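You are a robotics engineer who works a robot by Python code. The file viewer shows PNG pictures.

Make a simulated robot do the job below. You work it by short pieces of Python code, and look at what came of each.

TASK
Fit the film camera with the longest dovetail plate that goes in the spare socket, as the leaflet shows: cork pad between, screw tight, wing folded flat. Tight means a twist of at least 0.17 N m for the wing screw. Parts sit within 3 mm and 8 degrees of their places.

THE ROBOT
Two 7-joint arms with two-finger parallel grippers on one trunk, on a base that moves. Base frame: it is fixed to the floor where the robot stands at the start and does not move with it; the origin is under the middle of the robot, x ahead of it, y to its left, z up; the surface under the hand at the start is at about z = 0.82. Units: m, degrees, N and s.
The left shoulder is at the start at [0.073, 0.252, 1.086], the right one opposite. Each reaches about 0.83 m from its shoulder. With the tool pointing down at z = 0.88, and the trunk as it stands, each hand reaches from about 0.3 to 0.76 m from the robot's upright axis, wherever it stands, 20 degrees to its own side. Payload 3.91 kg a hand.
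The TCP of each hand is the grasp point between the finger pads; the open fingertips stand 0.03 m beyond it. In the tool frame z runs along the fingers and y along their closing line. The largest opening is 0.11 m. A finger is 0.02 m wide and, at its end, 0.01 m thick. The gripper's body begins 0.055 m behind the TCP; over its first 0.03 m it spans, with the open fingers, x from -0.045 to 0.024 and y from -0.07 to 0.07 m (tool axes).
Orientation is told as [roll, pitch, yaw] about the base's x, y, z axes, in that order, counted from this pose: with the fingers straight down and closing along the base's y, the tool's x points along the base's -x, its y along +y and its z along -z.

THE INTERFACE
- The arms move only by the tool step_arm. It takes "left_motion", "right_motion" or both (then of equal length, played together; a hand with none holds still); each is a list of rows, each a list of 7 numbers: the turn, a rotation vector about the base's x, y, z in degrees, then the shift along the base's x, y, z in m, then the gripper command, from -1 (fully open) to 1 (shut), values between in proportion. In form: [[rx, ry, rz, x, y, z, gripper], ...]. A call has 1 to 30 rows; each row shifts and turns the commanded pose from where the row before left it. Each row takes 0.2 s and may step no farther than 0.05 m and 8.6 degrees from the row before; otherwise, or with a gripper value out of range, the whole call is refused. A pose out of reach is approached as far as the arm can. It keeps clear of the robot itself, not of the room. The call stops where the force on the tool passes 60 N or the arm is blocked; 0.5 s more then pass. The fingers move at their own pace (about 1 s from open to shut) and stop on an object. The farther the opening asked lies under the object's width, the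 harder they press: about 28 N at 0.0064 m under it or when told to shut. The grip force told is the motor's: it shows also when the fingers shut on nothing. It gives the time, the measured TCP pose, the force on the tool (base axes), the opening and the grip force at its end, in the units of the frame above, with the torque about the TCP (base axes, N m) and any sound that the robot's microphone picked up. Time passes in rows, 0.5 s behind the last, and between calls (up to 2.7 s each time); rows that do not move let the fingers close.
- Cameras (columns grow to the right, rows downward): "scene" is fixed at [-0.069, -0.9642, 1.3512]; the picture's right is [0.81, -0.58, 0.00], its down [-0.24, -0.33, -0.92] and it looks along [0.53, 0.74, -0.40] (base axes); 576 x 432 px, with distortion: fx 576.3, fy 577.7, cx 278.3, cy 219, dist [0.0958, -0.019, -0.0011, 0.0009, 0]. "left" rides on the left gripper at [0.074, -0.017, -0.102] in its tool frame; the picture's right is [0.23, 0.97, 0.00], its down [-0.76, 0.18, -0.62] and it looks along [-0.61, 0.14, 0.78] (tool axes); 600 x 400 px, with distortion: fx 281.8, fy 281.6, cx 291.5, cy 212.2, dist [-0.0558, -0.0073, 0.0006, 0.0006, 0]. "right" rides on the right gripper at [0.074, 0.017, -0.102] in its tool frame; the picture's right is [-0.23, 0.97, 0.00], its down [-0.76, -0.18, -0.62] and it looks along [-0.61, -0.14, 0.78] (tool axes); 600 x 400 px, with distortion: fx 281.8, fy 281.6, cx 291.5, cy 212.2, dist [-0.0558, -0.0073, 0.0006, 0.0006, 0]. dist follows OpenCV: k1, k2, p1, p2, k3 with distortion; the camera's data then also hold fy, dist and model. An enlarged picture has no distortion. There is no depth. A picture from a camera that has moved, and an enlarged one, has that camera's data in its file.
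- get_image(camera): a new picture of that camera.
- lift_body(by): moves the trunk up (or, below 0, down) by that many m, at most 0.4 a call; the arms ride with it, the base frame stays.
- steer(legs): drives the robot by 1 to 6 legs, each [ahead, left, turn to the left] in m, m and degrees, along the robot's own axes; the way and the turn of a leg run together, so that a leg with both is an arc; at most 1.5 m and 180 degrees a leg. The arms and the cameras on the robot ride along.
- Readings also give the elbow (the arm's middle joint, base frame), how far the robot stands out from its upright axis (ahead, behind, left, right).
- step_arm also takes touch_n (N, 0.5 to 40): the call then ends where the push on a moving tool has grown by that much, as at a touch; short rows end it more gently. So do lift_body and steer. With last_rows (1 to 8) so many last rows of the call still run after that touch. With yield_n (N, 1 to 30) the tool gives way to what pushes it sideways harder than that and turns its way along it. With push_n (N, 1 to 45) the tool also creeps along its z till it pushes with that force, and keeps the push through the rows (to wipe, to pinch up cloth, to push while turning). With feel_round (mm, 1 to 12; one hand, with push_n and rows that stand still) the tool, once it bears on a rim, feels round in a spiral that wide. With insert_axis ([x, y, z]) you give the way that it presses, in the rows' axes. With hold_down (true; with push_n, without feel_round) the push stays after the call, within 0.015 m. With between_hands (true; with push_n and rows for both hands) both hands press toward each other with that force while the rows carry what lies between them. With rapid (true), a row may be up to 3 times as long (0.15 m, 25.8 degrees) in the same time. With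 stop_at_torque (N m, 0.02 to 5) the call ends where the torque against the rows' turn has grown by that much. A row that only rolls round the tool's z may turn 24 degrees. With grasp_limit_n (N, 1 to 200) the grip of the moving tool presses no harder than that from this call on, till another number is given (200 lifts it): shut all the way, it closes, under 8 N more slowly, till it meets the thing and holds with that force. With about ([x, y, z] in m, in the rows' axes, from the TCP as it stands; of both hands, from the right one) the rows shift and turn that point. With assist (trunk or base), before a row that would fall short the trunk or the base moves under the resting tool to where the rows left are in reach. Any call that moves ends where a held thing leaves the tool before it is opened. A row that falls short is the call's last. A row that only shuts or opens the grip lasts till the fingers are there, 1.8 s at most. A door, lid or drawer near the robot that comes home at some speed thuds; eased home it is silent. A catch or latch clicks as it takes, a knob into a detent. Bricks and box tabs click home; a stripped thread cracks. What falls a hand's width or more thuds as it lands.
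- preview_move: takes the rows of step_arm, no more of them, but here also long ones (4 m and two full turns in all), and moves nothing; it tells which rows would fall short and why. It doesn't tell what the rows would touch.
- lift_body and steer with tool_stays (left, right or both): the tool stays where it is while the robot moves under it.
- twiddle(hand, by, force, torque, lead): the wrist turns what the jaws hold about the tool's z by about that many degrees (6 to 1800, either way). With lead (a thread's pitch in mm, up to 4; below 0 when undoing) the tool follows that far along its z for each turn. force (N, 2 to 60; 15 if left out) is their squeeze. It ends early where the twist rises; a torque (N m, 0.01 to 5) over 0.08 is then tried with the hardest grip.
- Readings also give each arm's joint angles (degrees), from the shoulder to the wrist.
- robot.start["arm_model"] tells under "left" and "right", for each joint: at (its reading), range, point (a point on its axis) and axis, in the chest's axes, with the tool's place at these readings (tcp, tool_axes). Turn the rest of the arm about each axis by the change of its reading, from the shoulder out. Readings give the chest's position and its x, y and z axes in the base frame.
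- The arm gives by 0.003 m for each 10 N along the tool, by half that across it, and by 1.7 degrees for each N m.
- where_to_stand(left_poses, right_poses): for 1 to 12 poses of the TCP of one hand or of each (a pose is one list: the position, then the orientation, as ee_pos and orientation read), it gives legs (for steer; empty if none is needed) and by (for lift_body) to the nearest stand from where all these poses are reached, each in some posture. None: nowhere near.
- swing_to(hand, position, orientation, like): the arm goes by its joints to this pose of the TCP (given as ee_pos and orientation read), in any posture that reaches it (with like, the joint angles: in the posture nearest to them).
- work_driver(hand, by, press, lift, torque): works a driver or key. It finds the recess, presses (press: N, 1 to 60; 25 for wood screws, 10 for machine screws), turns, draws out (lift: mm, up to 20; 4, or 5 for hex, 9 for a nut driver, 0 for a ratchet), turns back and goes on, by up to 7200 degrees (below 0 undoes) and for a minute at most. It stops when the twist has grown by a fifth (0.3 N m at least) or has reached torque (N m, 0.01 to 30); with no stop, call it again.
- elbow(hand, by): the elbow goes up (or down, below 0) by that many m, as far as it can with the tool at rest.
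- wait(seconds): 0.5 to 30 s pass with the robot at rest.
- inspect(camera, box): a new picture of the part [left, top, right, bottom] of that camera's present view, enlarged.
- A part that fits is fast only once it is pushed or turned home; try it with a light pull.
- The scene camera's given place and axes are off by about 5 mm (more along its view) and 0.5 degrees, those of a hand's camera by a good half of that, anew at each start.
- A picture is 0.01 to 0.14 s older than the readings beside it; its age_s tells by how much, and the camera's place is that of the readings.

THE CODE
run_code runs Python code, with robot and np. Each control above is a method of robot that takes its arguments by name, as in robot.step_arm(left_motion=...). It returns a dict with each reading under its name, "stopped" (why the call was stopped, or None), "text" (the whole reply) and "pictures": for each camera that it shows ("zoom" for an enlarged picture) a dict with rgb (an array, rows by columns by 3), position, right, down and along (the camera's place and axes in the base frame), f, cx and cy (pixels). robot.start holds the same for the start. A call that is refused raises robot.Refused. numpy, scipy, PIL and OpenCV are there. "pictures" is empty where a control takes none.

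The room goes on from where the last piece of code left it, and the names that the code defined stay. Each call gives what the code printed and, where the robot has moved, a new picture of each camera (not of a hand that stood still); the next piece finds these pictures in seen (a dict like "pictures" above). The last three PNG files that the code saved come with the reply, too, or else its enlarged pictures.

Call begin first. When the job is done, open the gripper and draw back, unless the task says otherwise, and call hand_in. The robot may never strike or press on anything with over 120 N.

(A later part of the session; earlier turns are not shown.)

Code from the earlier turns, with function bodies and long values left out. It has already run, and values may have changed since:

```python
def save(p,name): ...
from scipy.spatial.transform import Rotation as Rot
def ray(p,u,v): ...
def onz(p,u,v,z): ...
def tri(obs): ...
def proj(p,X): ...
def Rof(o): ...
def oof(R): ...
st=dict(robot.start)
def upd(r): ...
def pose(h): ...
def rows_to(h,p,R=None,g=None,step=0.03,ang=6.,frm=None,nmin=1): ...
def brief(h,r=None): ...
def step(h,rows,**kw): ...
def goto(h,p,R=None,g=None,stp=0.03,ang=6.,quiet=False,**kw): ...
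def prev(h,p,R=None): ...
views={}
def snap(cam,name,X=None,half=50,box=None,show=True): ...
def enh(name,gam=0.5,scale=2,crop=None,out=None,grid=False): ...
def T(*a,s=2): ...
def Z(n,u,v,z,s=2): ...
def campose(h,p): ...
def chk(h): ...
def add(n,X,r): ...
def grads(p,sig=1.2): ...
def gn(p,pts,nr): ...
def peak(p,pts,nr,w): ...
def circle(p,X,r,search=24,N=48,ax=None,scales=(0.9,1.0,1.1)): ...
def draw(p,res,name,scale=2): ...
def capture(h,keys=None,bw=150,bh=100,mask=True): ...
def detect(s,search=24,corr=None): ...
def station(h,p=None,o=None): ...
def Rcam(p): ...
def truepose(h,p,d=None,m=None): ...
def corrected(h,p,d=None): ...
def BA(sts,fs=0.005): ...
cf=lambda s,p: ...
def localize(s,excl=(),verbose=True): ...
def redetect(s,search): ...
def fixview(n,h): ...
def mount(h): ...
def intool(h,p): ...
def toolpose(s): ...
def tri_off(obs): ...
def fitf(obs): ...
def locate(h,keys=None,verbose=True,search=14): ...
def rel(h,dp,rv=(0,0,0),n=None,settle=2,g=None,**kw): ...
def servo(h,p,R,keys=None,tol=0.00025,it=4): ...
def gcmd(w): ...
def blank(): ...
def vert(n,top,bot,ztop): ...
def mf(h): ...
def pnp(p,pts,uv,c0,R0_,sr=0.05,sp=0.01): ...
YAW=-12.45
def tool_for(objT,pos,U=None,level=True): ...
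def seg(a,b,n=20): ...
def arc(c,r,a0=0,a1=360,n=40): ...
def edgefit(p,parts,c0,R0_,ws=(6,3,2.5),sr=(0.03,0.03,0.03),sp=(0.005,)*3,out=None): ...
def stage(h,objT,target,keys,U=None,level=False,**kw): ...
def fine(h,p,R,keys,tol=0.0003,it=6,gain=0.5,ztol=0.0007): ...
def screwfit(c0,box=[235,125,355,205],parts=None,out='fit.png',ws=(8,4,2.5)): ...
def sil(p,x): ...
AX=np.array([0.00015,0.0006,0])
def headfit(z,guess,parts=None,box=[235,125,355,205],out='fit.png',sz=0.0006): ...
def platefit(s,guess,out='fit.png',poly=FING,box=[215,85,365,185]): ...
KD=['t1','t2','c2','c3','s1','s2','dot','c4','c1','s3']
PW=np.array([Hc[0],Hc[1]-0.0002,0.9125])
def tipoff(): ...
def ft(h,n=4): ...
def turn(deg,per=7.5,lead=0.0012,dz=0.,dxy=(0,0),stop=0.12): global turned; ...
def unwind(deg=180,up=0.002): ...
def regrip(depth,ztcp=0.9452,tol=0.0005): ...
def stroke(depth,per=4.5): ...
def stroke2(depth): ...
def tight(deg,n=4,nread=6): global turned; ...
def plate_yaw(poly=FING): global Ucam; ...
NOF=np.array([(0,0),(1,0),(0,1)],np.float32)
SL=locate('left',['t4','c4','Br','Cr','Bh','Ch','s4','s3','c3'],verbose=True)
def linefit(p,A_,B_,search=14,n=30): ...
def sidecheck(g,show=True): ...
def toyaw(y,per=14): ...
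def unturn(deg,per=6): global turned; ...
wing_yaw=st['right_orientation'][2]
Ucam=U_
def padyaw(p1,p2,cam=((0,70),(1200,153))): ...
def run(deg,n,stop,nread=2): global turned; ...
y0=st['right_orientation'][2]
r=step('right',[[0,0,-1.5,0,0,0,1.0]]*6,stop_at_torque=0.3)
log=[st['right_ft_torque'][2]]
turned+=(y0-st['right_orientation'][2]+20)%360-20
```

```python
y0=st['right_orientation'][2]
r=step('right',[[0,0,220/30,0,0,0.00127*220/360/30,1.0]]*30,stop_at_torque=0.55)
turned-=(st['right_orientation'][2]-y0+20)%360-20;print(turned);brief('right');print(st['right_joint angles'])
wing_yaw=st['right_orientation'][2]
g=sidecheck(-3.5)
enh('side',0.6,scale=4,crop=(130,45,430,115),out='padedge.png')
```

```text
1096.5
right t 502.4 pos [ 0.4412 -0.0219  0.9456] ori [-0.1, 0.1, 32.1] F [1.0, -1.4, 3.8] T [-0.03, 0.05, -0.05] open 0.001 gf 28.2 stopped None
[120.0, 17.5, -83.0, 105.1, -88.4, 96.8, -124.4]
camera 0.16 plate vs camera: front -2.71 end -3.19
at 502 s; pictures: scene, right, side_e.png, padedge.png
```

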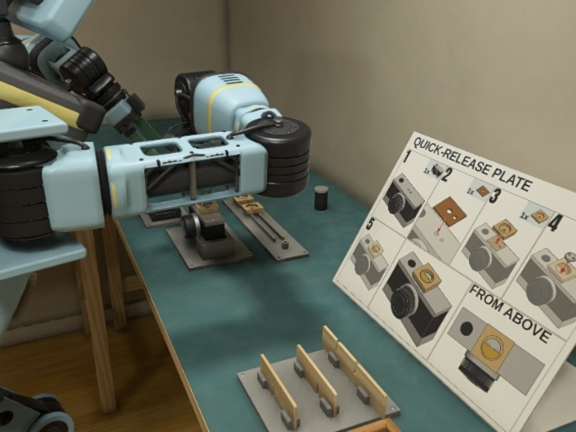

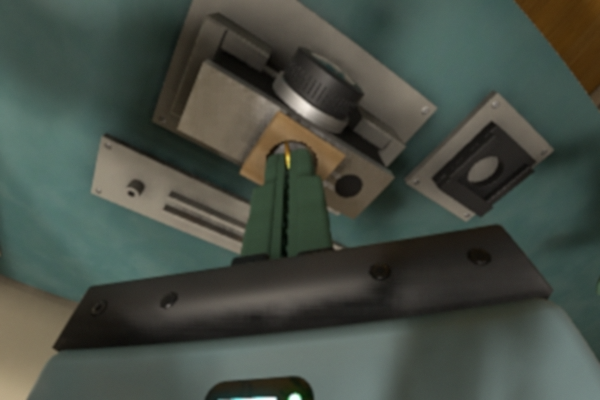

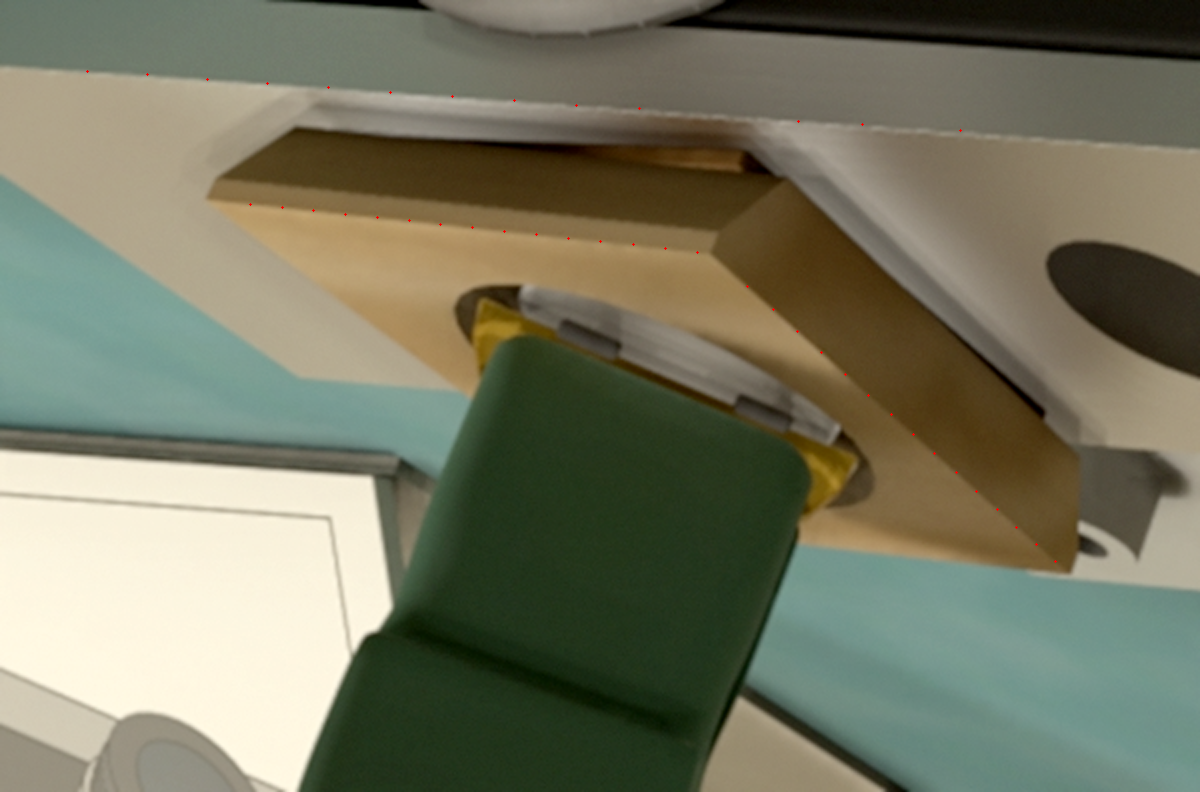

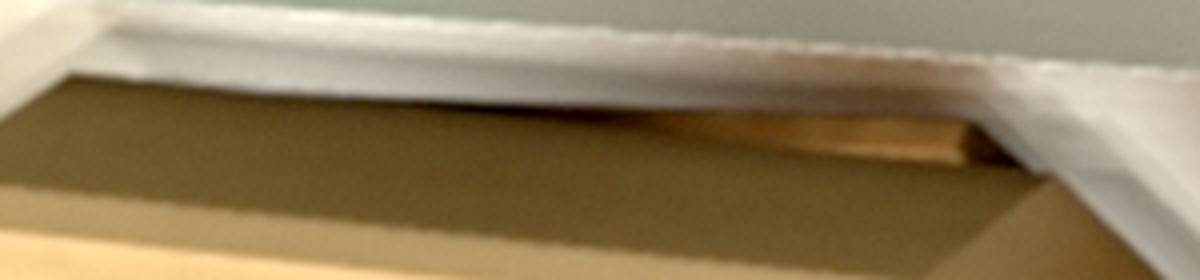

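```python
padyaw((410,138.5),(742.5,150.5),((0,66),(1200,149)))
step('right',[[0,0,0,0,0,0,gcmd(0.054)]]*5)
rel('right',[0,0,0.004],n=1)
toyaw(YAW-2.8)
s=locate('right',KD,verbose=False)
U_=Ucam;Ucam=Rot.from_euler('z',-2.8,degrees=True).as_matrix()@U_
c,U=platefit(s,PW,poly=NOF);Ucam=U_
d=s['tool'][1]@(c-np.array([0.0002,0.0006,0.0238]));print(d)
rel('right',d*[0.8,0.8,1],n=6,touch_n=4);brief('right')
assert not st['stopped']
step('right',[[0,0,0,0,0,0,1.0]]*6,grasp_limit_n=20);brief('right');print(ft('right',2))
for i in range(6):
    rel('right',[0,0,0.0003],n=1,settle=1);f=mf('right');print(f,st['right_ee_pos'])
    if f[2]<-0.8: break
r=step('right',[[0,0,0.74,0,0,0,1.0]]*10,stop_at_torque=0.15);brief('right');print(ft('right',2))
sidecheck(st['right_orientation'][2]-YAW)
enh('side',0.6,scale=4,crop=(130,45,430,115),out='padedge.png')
```

```text
pad vs camera 2.55 len 31.168812377934156
right t 505.9 pos [ 0.4394 -0.02    0.9486] ori [-0.3, 0.0, -15.6] F [1.3, 0.9, 0.6] T [-0.06, 0.02, -0.01] open 0.054 gf 0.1 stopped None
edgefit [-0.4189  0.3971 35.8767] rot [ 0.0238 -0.0951 -0.2834] ok 0.91 med 0.22
[ 0.0005 -0.0004 -0.0121]
right t 507.7 pos [ 0.4405 -0.0227  0.9359] ori [-0.1, 0.1, -15.2] F [0.1, -0.2, 0.1] T [-0.02, -0.04, 0.01] open 0.054 gf 0.1 stopped None
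right t 509.7 pos [ 0.4405 -0.0227  0.9359] ori [-0.2, 0.1, -15.3] F [0.4, 0.5, 0.9] T [0.01, -0.03, -0.03] open 0.0413 gf 18.0 stopped None
(array([ 0.065,  0.215, -0.21 ]), array([-0.02 ,  0.04 , -0.025]))
[-0.16 -0.12  0.23] [0.4405, -0.0227, 0.9359]
[-0.56  0.09 -2.72] [0.4405, -0.0228, 0.936]
right t 516.0 pos [ 0.44   -0.0229  0.936 ] ori [-0.2, 0.1, -8.0] F [-1.2, 0.9, 0.1] T [-0.01, 0.04, 0.0] open 0.0413 gf 18.4 stopped None
(array([-0.51 ,  0.03 , -0.125]), array([ 0.01 ,  0.005, -0.02 ]))
camera 0.07 plate vs camera: front 4.51 end 4.25
at 517 s; pictures: scene, right, fit.png, side_e.png, padedge.png
```

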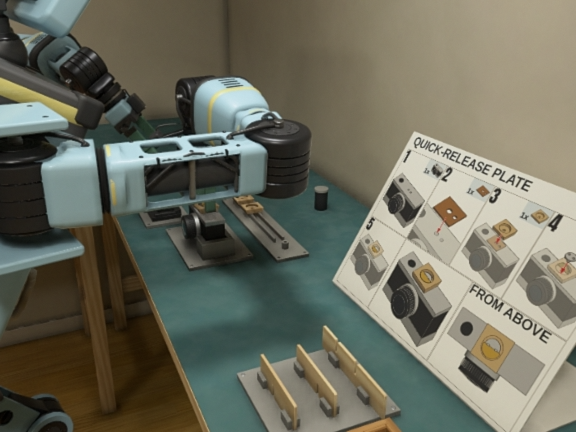

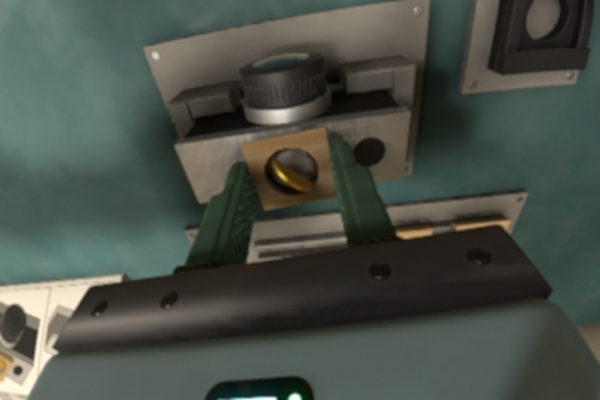

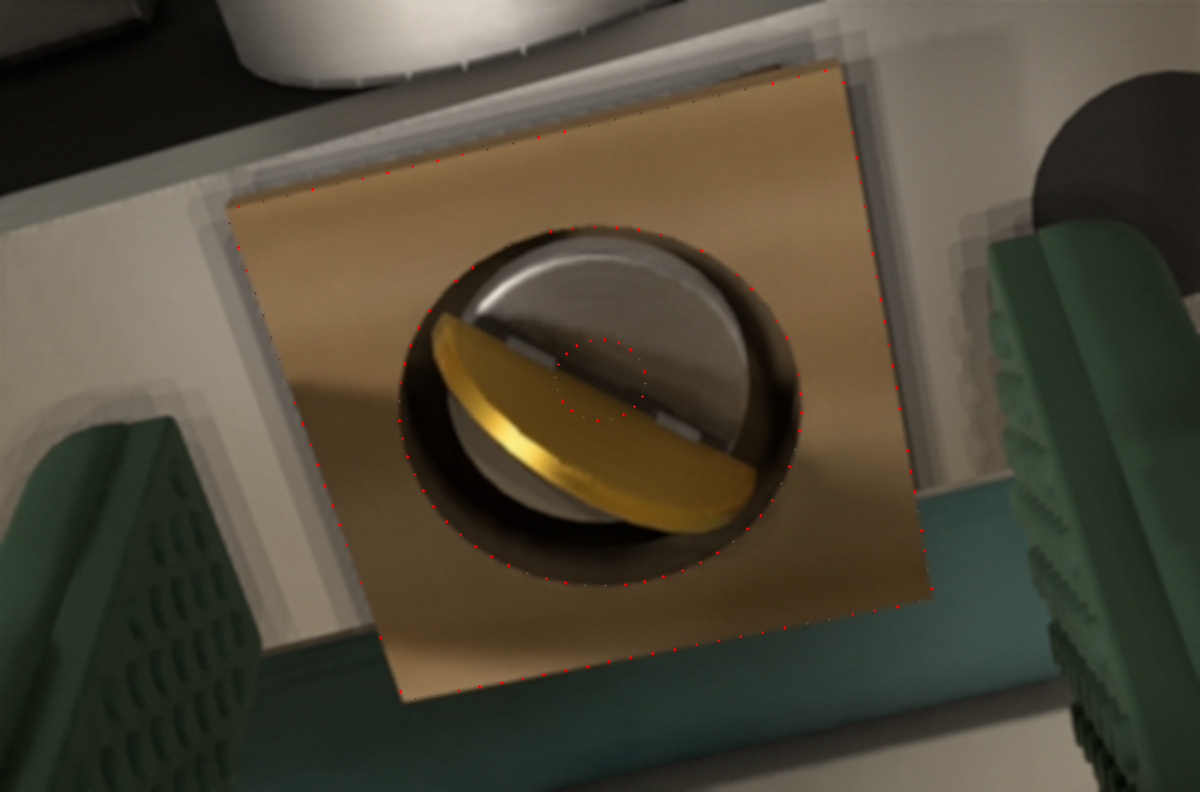

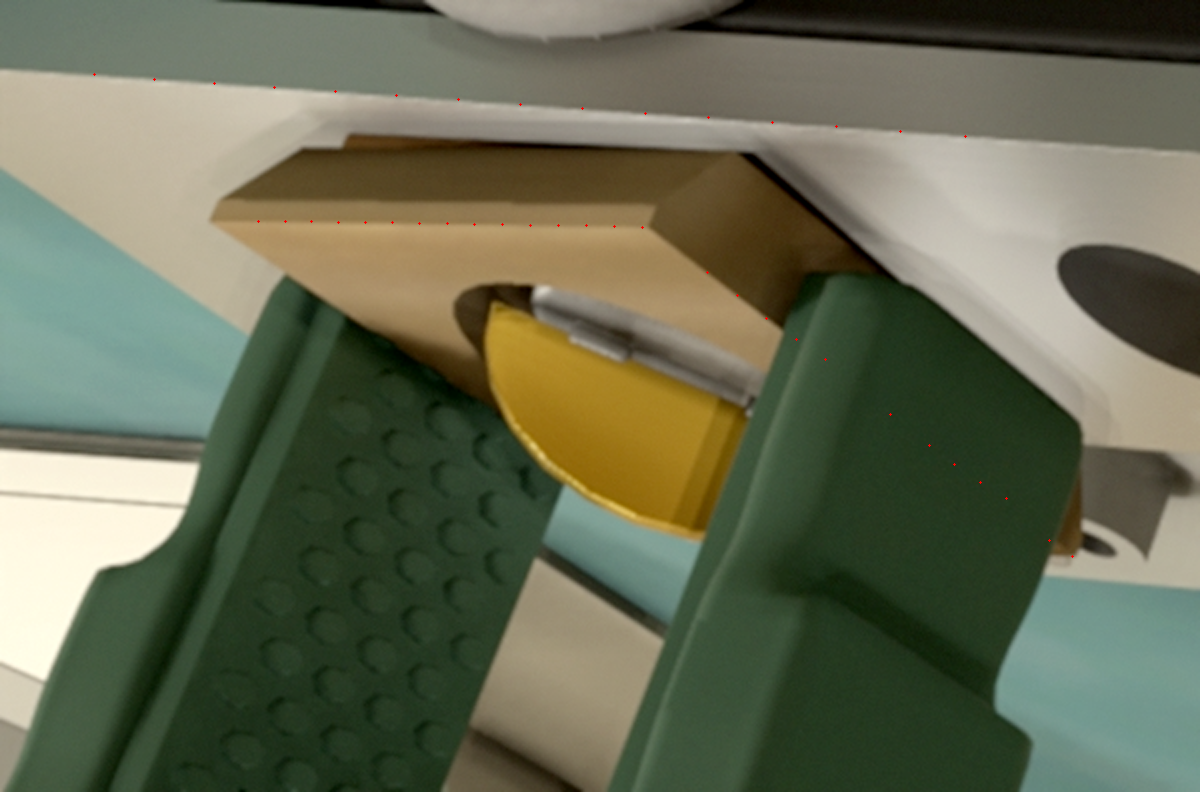

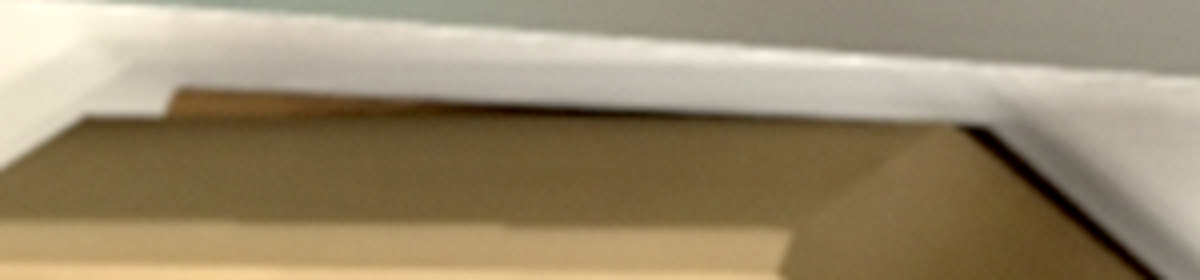

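```python
step('right',[[0,0,0,0,0,0,gcmd(0.054)]]*4,grasp_limit_n=200)
rel('right',[0,0,0.014],n=3)
toyaw(wing_yaw)
step('right',[[0,0,0,0,0,0,gcmd(0.036)]]*3)
regrip(0.003,ztcp=0.9449)
y0=st['right_orientation'][2];deg=(y0-165.0)%360;print(deg)
assert 220<deg<235
r=step('right',[[0,0,-deg/30,0,0,-0.00127*deg/360/30,1.0]]*30,stop_at_torque=0.48)
print([l for l in r['text'].split('\n') if not l.startswith(('left','right','time','trunk','robot','stands','chest'))]);brief('right')
wing_yaw=st['right_orientation'][2]
step('right',[[0,0,0,0,0,0,gcmd(0.036)]]*3);brief('right')
g=sidecheck(-1)
enh('side',0.6,scale=4,crop=(130,45,430,115),out='padedge.png')
```

```text
right t 521.0 pos [ 0.4403 -0.021   0.9517] ori [-0.2, 0.1, 32.4] F [-0.1, 0.1, -0.3] T [-0.03, 0.05, 0.01] open 0.0542 gf 0.1 stopped None
edgefit [-0.2754  0.7538 42.6736] rot [-0.02    0.0009 -0.    ] ok 0.9 med 0.23
edgefit [-0.2543  0.7715 36.3976] rot [-0.0188 -0.005  -0.    ] ok 0.9 med 0.24
tcp z 0.9457062038612657 head top z 0.9093086372363434
right t 525.5 pos [ 0.4397 -0.0203  0.9459] ori [-0.1, 0.1, 32.2] F [-0.5, 0.3, 0.0] T [0.04, 0.04, -0.04] open 0.0009 gf 27.8 stopped None
[-0.12 -0.31  0.08]
227.2
[]
right t 533.8 pos [ 0.4401 -0.0202  0.9453] ori [-0.1, 0.3, 165.7] F [1.9, 0.5, -0.5] T [-0.06, 0.05, 0.3] open 0.0011 gf 27.5 stopped None
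right t 534.7 pos [ 0.4397 -0.0194  0.9448] ori [-0.2, 0.5, 165.3] F [-0.2, 0.0, 0.0] T [-0.01, 0.02, -0.01] open 0.0362 gf 0.0 stopped None
camera -0.39 plate vs camera: front 1.3 end 2.23
at 535 s; pictures: scene, right, fit.png, side_e.png, padedge.png
```

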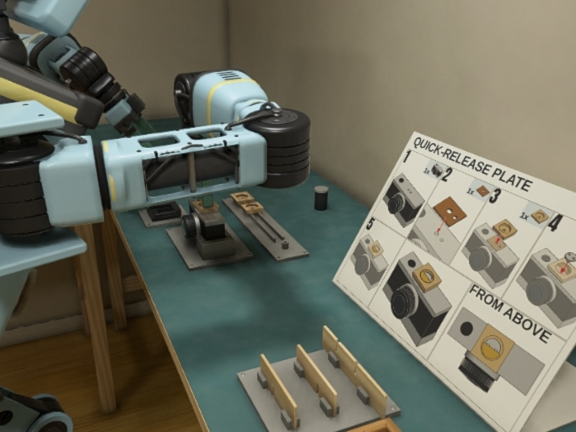

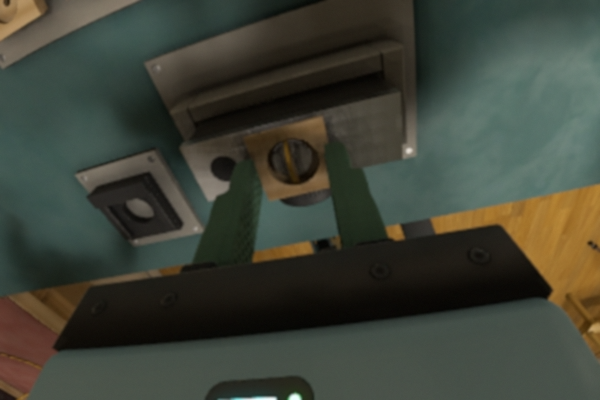

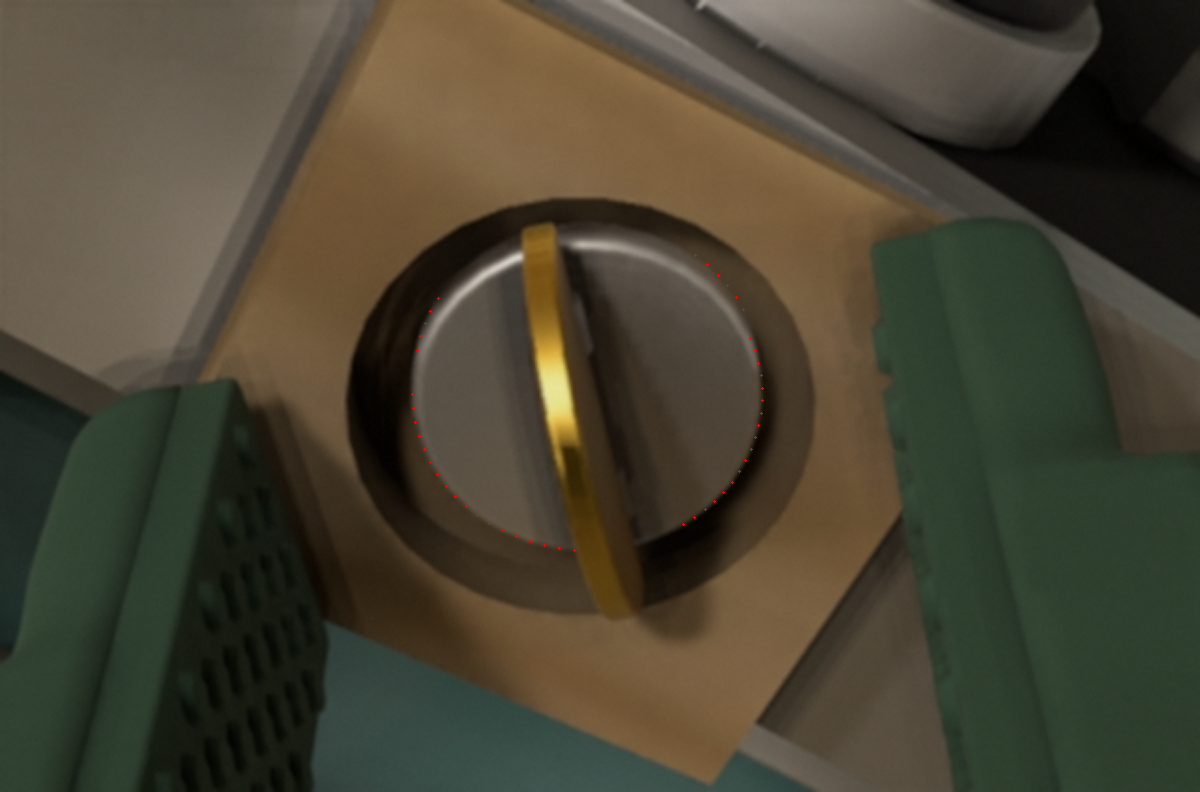

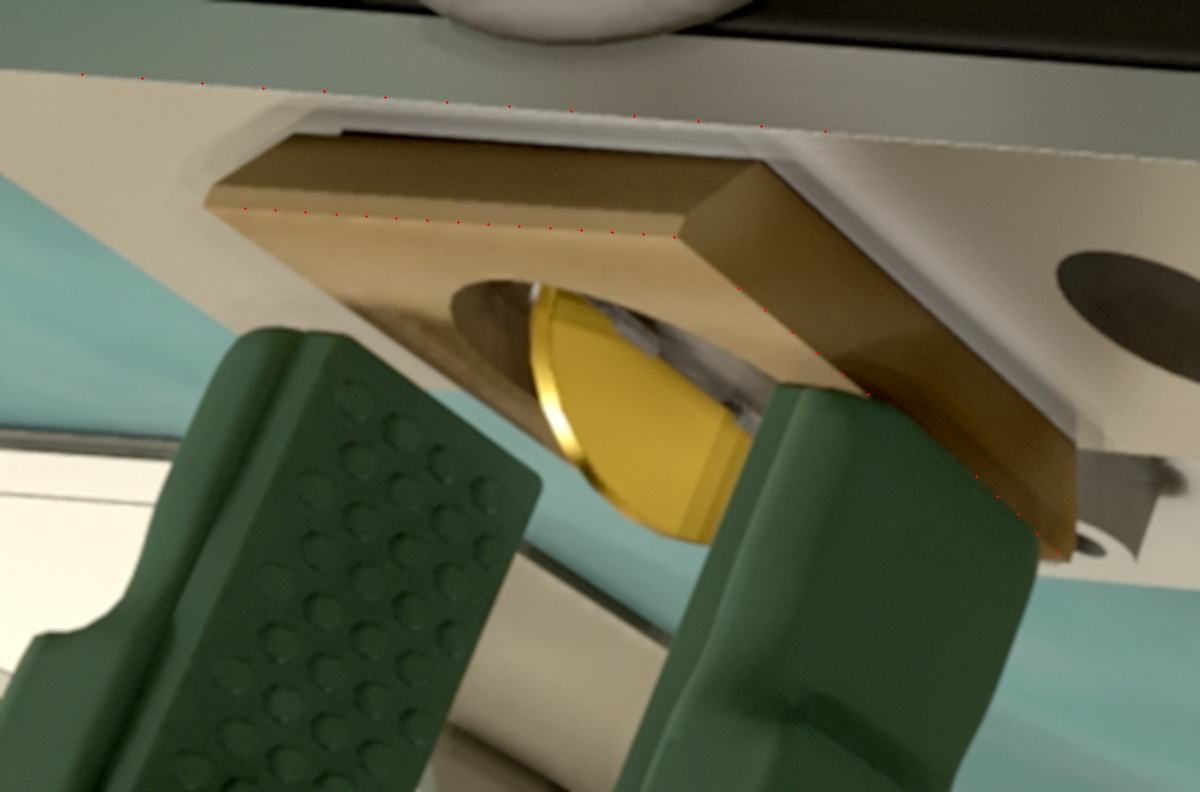

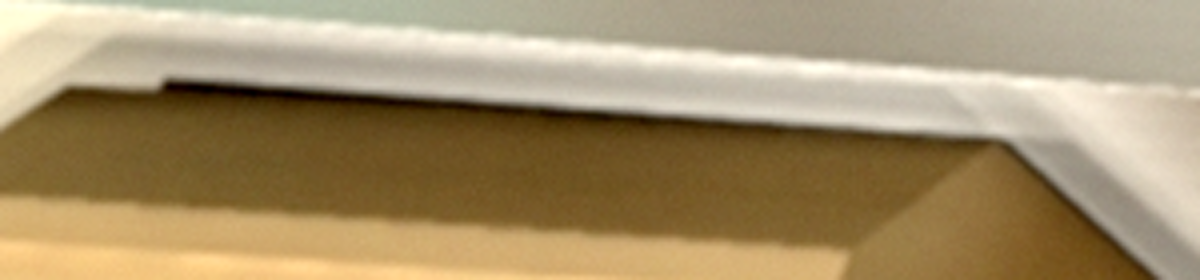

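```python
step('right',[[0,0,0,0,0,0,gcmd(0.050)]]*3)
rel('right',[0,0,0.003],n=1,settle=0)
toyaw(wing_yaw-180+0.5)
s=locate('right',KD,verbose=False);zt=s['tool'][0][2];print(s['tool'][0],oof(s['tool'][1]))
c=headfit(zt-0.9084,AX,box=[228,112,360,200])
HW=s['tool'][0]+s['tool'][1]@c;print('head in world',HW)
Rf=Rof([0,0,wing_yaw-180+0.3]);ey=Rf[:,1];print(ey)
OPEN=st['right_opening']
def fingerpose(yp,ztip):
    """TCP pose that puts the inner bottom edge of the -y finger at yp from the screw axis"""
    return np.array([HW[0],HW[1],ztip+0.0293])+ey*(yp+OPEN/2)-Rf@AX
p=fingerpose(-0.004,0.9175);print(p)
rel('right',p-s['tool'][0],n=6,touch_n=3);brief('right')
s=locate('right',KD,verbose=False);print((s['tool'][0]-p)*1000)
z=snap('left','side',PW,half=33,show=False);enh('side',0.6)
```

```text
right t 539.3 pos [ 0.4398 -0.02    0.9479] ori [0.0, 0.0, -13.8] F [0.6, 0.3, 1.0] T [0.01, -0.01, 0.0] open 0.0504 gf 0.0 stopped None
[ 0.4414 -0.0212  0.9487] [ -0.0775   0.1339 -13.8256]
edgefit [-0.4647  1.379  40.1191] rot [ 0.0282 -0.0066 -0.    ] ok 0.9 med 0.18
head in world [ 0.4421 -0.02    0.9086]
[0.2419 0.9703 0.    ]
[ 0.4472 -0.0001  0.9468]
right t 541.4 pos [ 0.4481 -0.0004  0.946 ] ori [-0.1, 0.0, -13.9] F [-0.1, -0.2, -1.2] T [0.01, -0.04, 0.02] open 0.0504 gf 0.1 stopped None
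[ 0.7394  0.3955 -0.1017]
at 541 s; pictures: scene, right, fit.png, side_e.png
```

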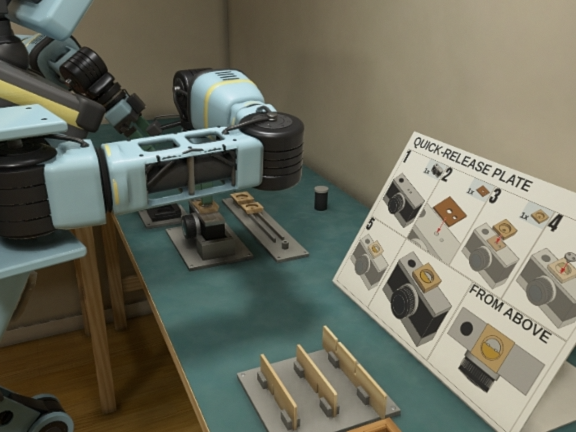

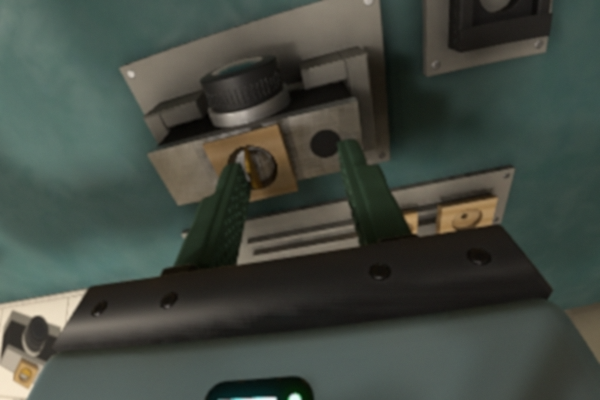

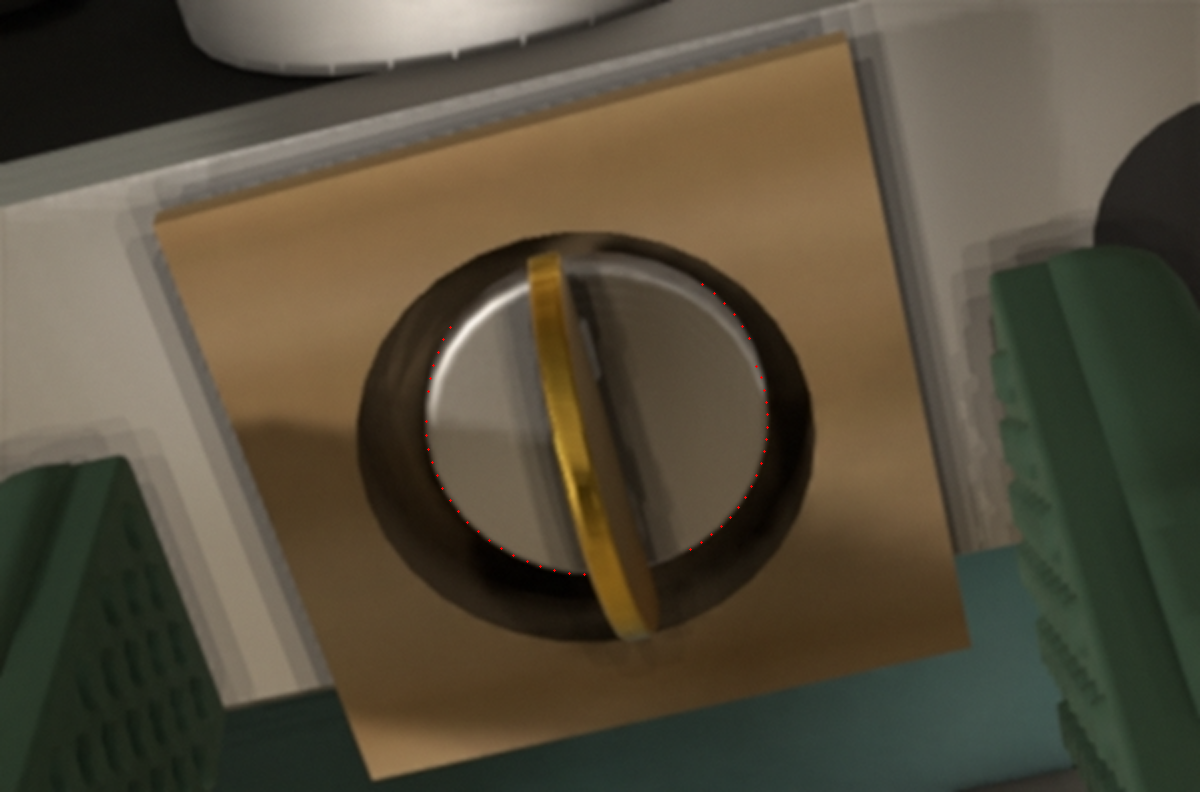

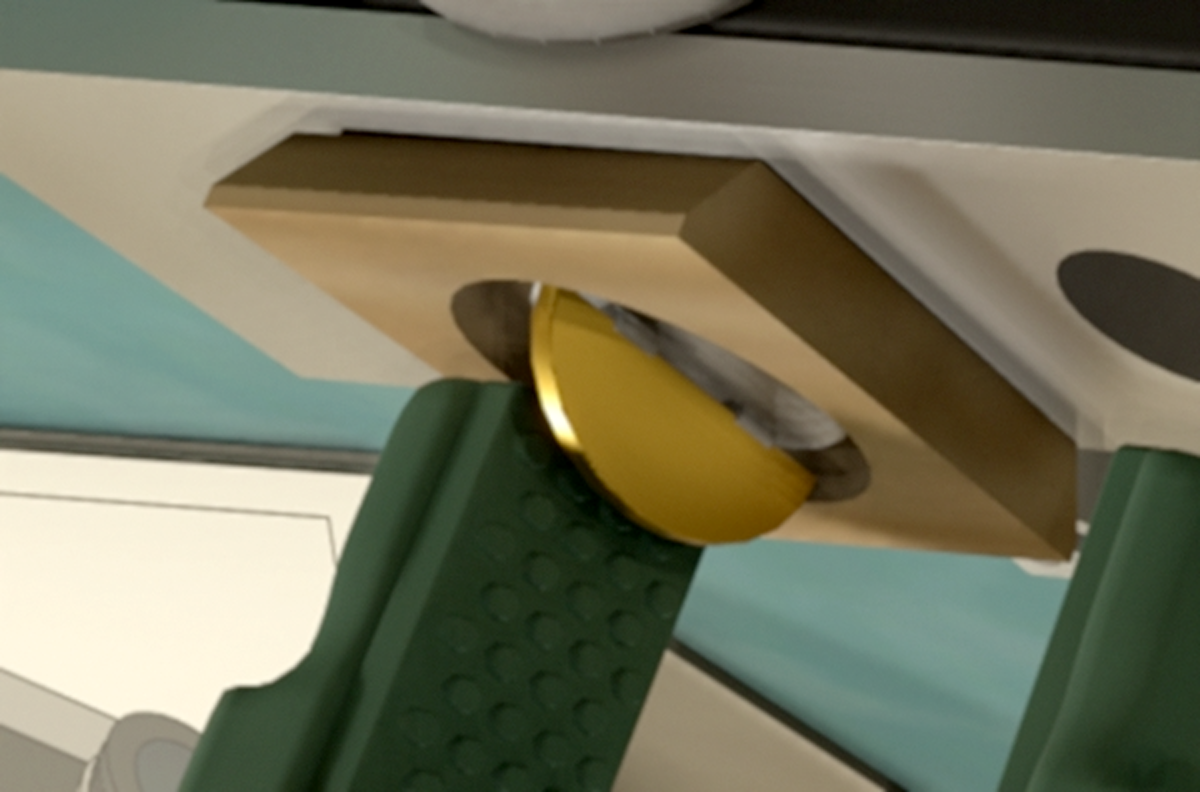

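```python
p=fingerpose(0.003,0.917)
r=rel('right',(p-s['tool'][0]),n=12,touch_n=3);brief('right');print(mf('right'))
s=locate('right',KD,verbose=False);print((s['tool'][0]-p)*1000)
z=snap('left','side',PW,half=33,show=False);enh('side',0.6)
```

```text
right t 544.4 pos [0.4474 0.0046 0.9473] ori [-0.1, 0.0, -13.9] F [-0.2, -0.8, 1.0] T [-0.02, 0.02, 0.04] open 0.0504 gf 0.2 stopped None
[-0.11 -0.44 -0.06]
[-0.0023 -0.9728  0.9439]
at 545 s; pictures: scene, right, side_e.png
```

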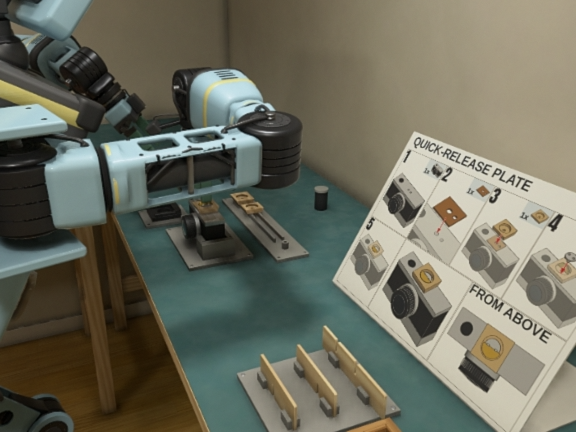

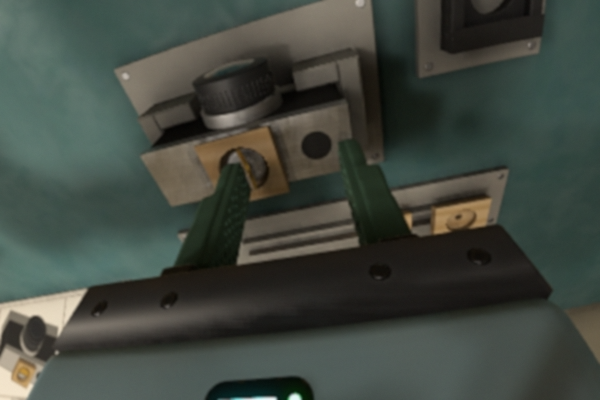

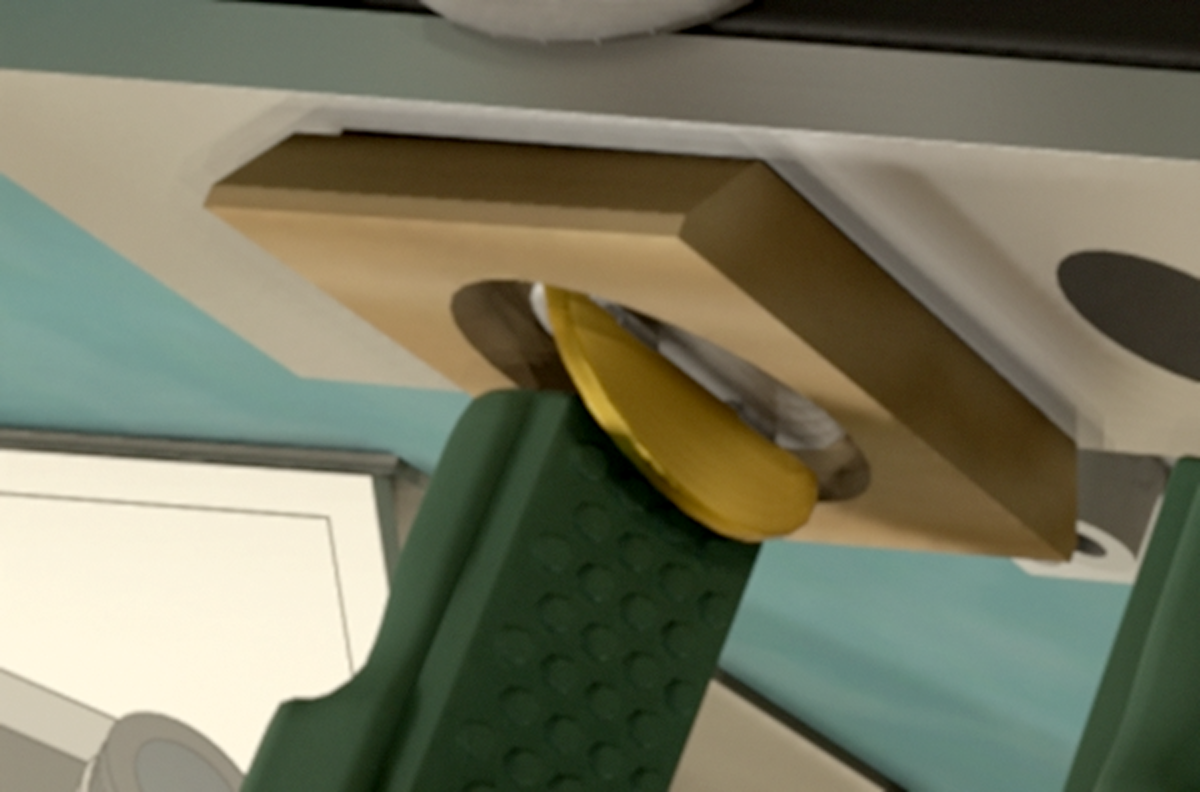

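```python
p=fingerpose(0.0068,0.9142)
r=rel('right',(p-s['tool'][0]),n=10,touch_n=3);brief('right')
s=locate('right',KD,verbose=False);print((s['tool'][0]-p)*1000)
p2=fingerpose(0.0070,0.9095)
d=p2-s['tool'][0];d[:2]*=0.6
r=rel('right',d,n=12,touch_n=3);brief('right');print(mf('right'))
s=locate('right',KD,verbose=False);print((s['tool'][0]-p2)*1000,'tip z',s['tool'][0][2]-0.0293)
z=snap('left','side',PW,half=33,show=False);enh('side',0.6)
snap('right','fold',PW,half=45,show=False);enh('fold',0.7)
```

```text
right t 547.8 pos [0.4491 0.0103 0.9436] ori [-0.1, 0.0, -13.9] F [0.4, 0.9, 0.2] T [0.0, 0.0, 0.01] open 0.0504 gf 0.1 stopped None
[-0.4369  0.6027  0.1373]
STOPPED stopped in row 9 (right hand): the force on the tool changed by as much as was asked; the commanded pose now lies on the row's line, as far along as the tool got
right t 550.0 pos [0.4501 0.0109 0.9392] ori [-0.1, -0.1, -13.9] F [-0.6, 0.7, 1.1] T [-0.01, 0.0, -0.02] open 0.0504 gf 0.0 stopped stopped in row 9 (right hand): the force on the tool changed by as much as was asked; the commanded pose now lies on the row's line, as far along as the tool got
[0.1  0.11 0.27]
[-0.1326  0.2954  1.9775] tip z 0.9114774570778438
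at 551 s; pictures: scene, right, side_e.png, fold_e.png
```

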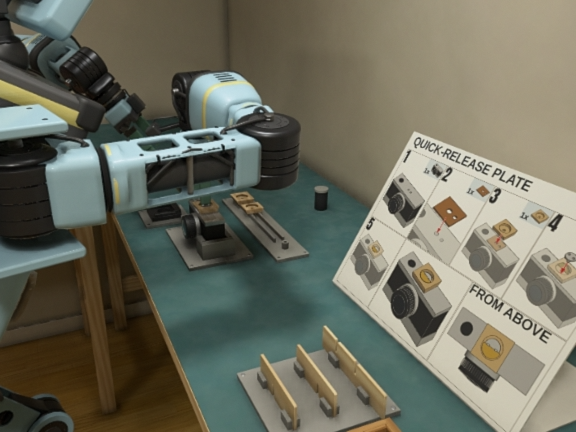

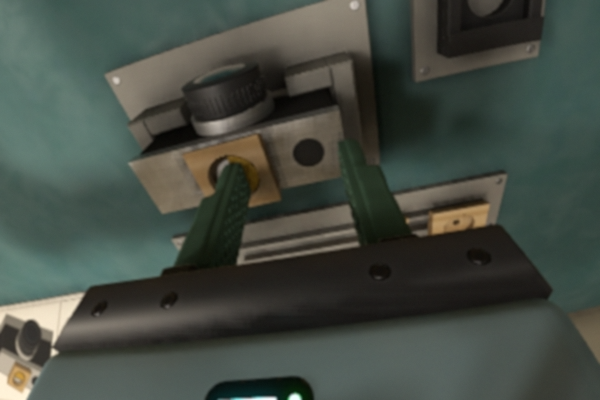

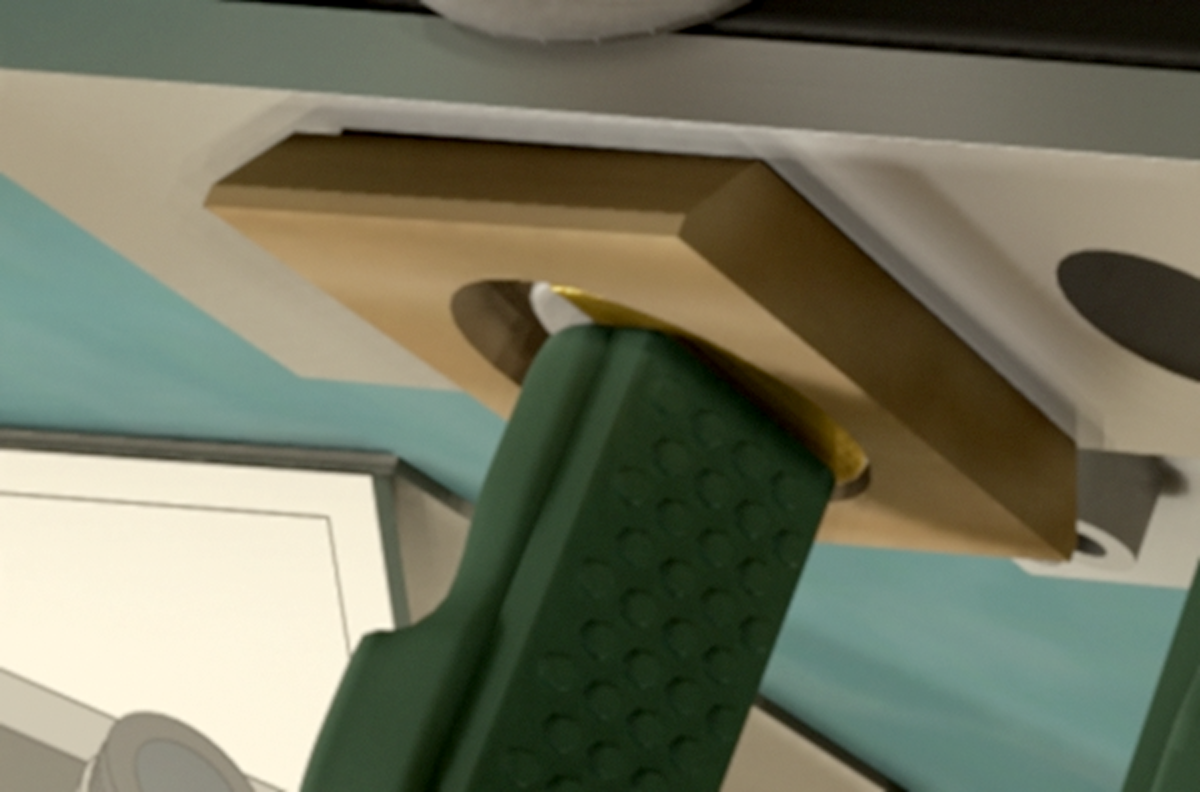

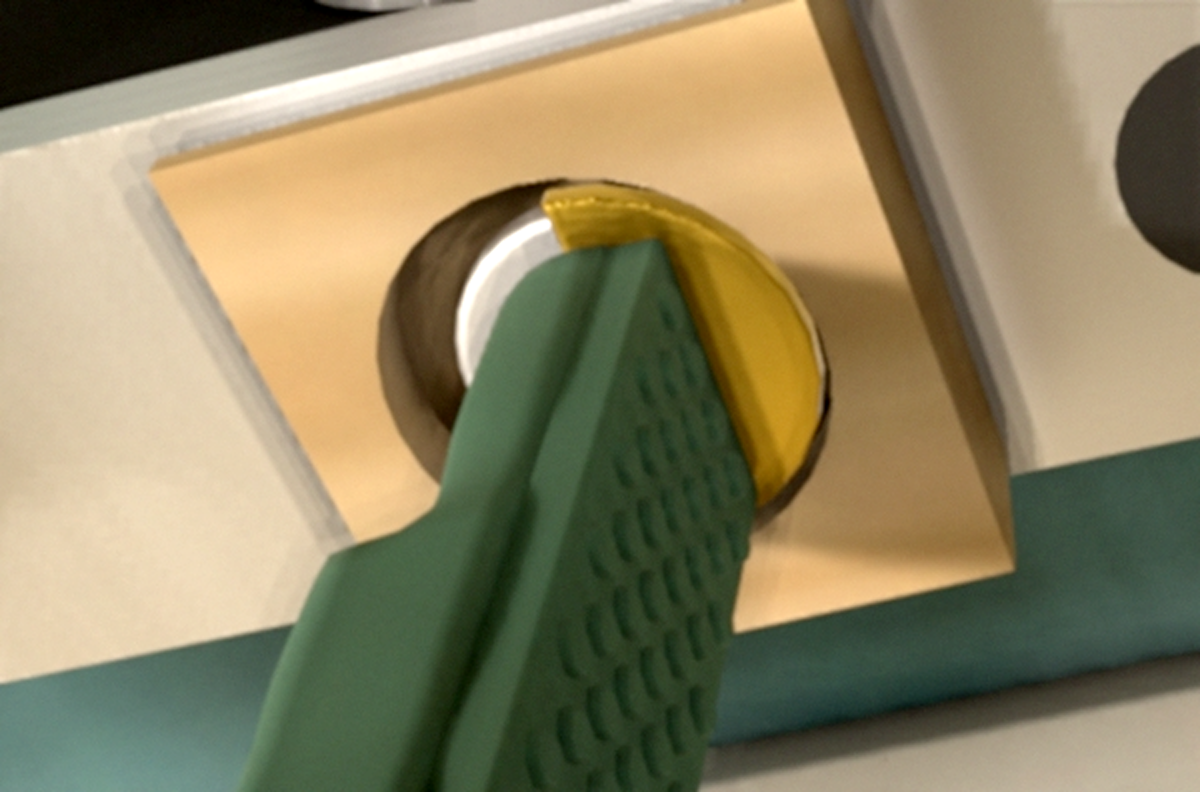

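```python
rel('right',[0,0,0.025],n=5)
z=snap('left','side',PW,half=33,show=False);views['sidec']=corrected('left',z,SL['d']);enh('side',0.6)
goto('right',[HW[0],HW[1],0.965],Rof([0,0,YAW]),g=-1)
s=locate('right',KD,verbose=False)
z=snap('right','f1',PW,half=34,show=False);views['f1c']=corrected('right',z,s['d']);enh('f1',0.7)
goto('right',[HW[0],HW[1],0.975],Rof([8,36,YAW]))
s=locate('right',KD,verbose=False)
z=snap('right','f2',PW,half=36,show=False);views['f2c']=corrected('right',z,s['d']);enh('f2',0.8)
```

```text
right t 553.3 pos [ 0.4428 -0.0209  0.967 ] ori [-0.1, 0.1, -12.6] F [0.3, -0.3, -0.1] T [0.01, 0.01, -0.01] open 0.11 gf 0.1 stopped None
right t 555.1 pos [ 0.4422 -0.0211  0.9738] ori [8.2, 36.1, -12.1] F [-0.4, -0.5, 0.1] T [0.0, 0.01, 0.02] open 0.11 gf 0.0 stopped None
at 555 s; pictures: scene, right, side_e.png, f1_e.png, f2_e.png
```

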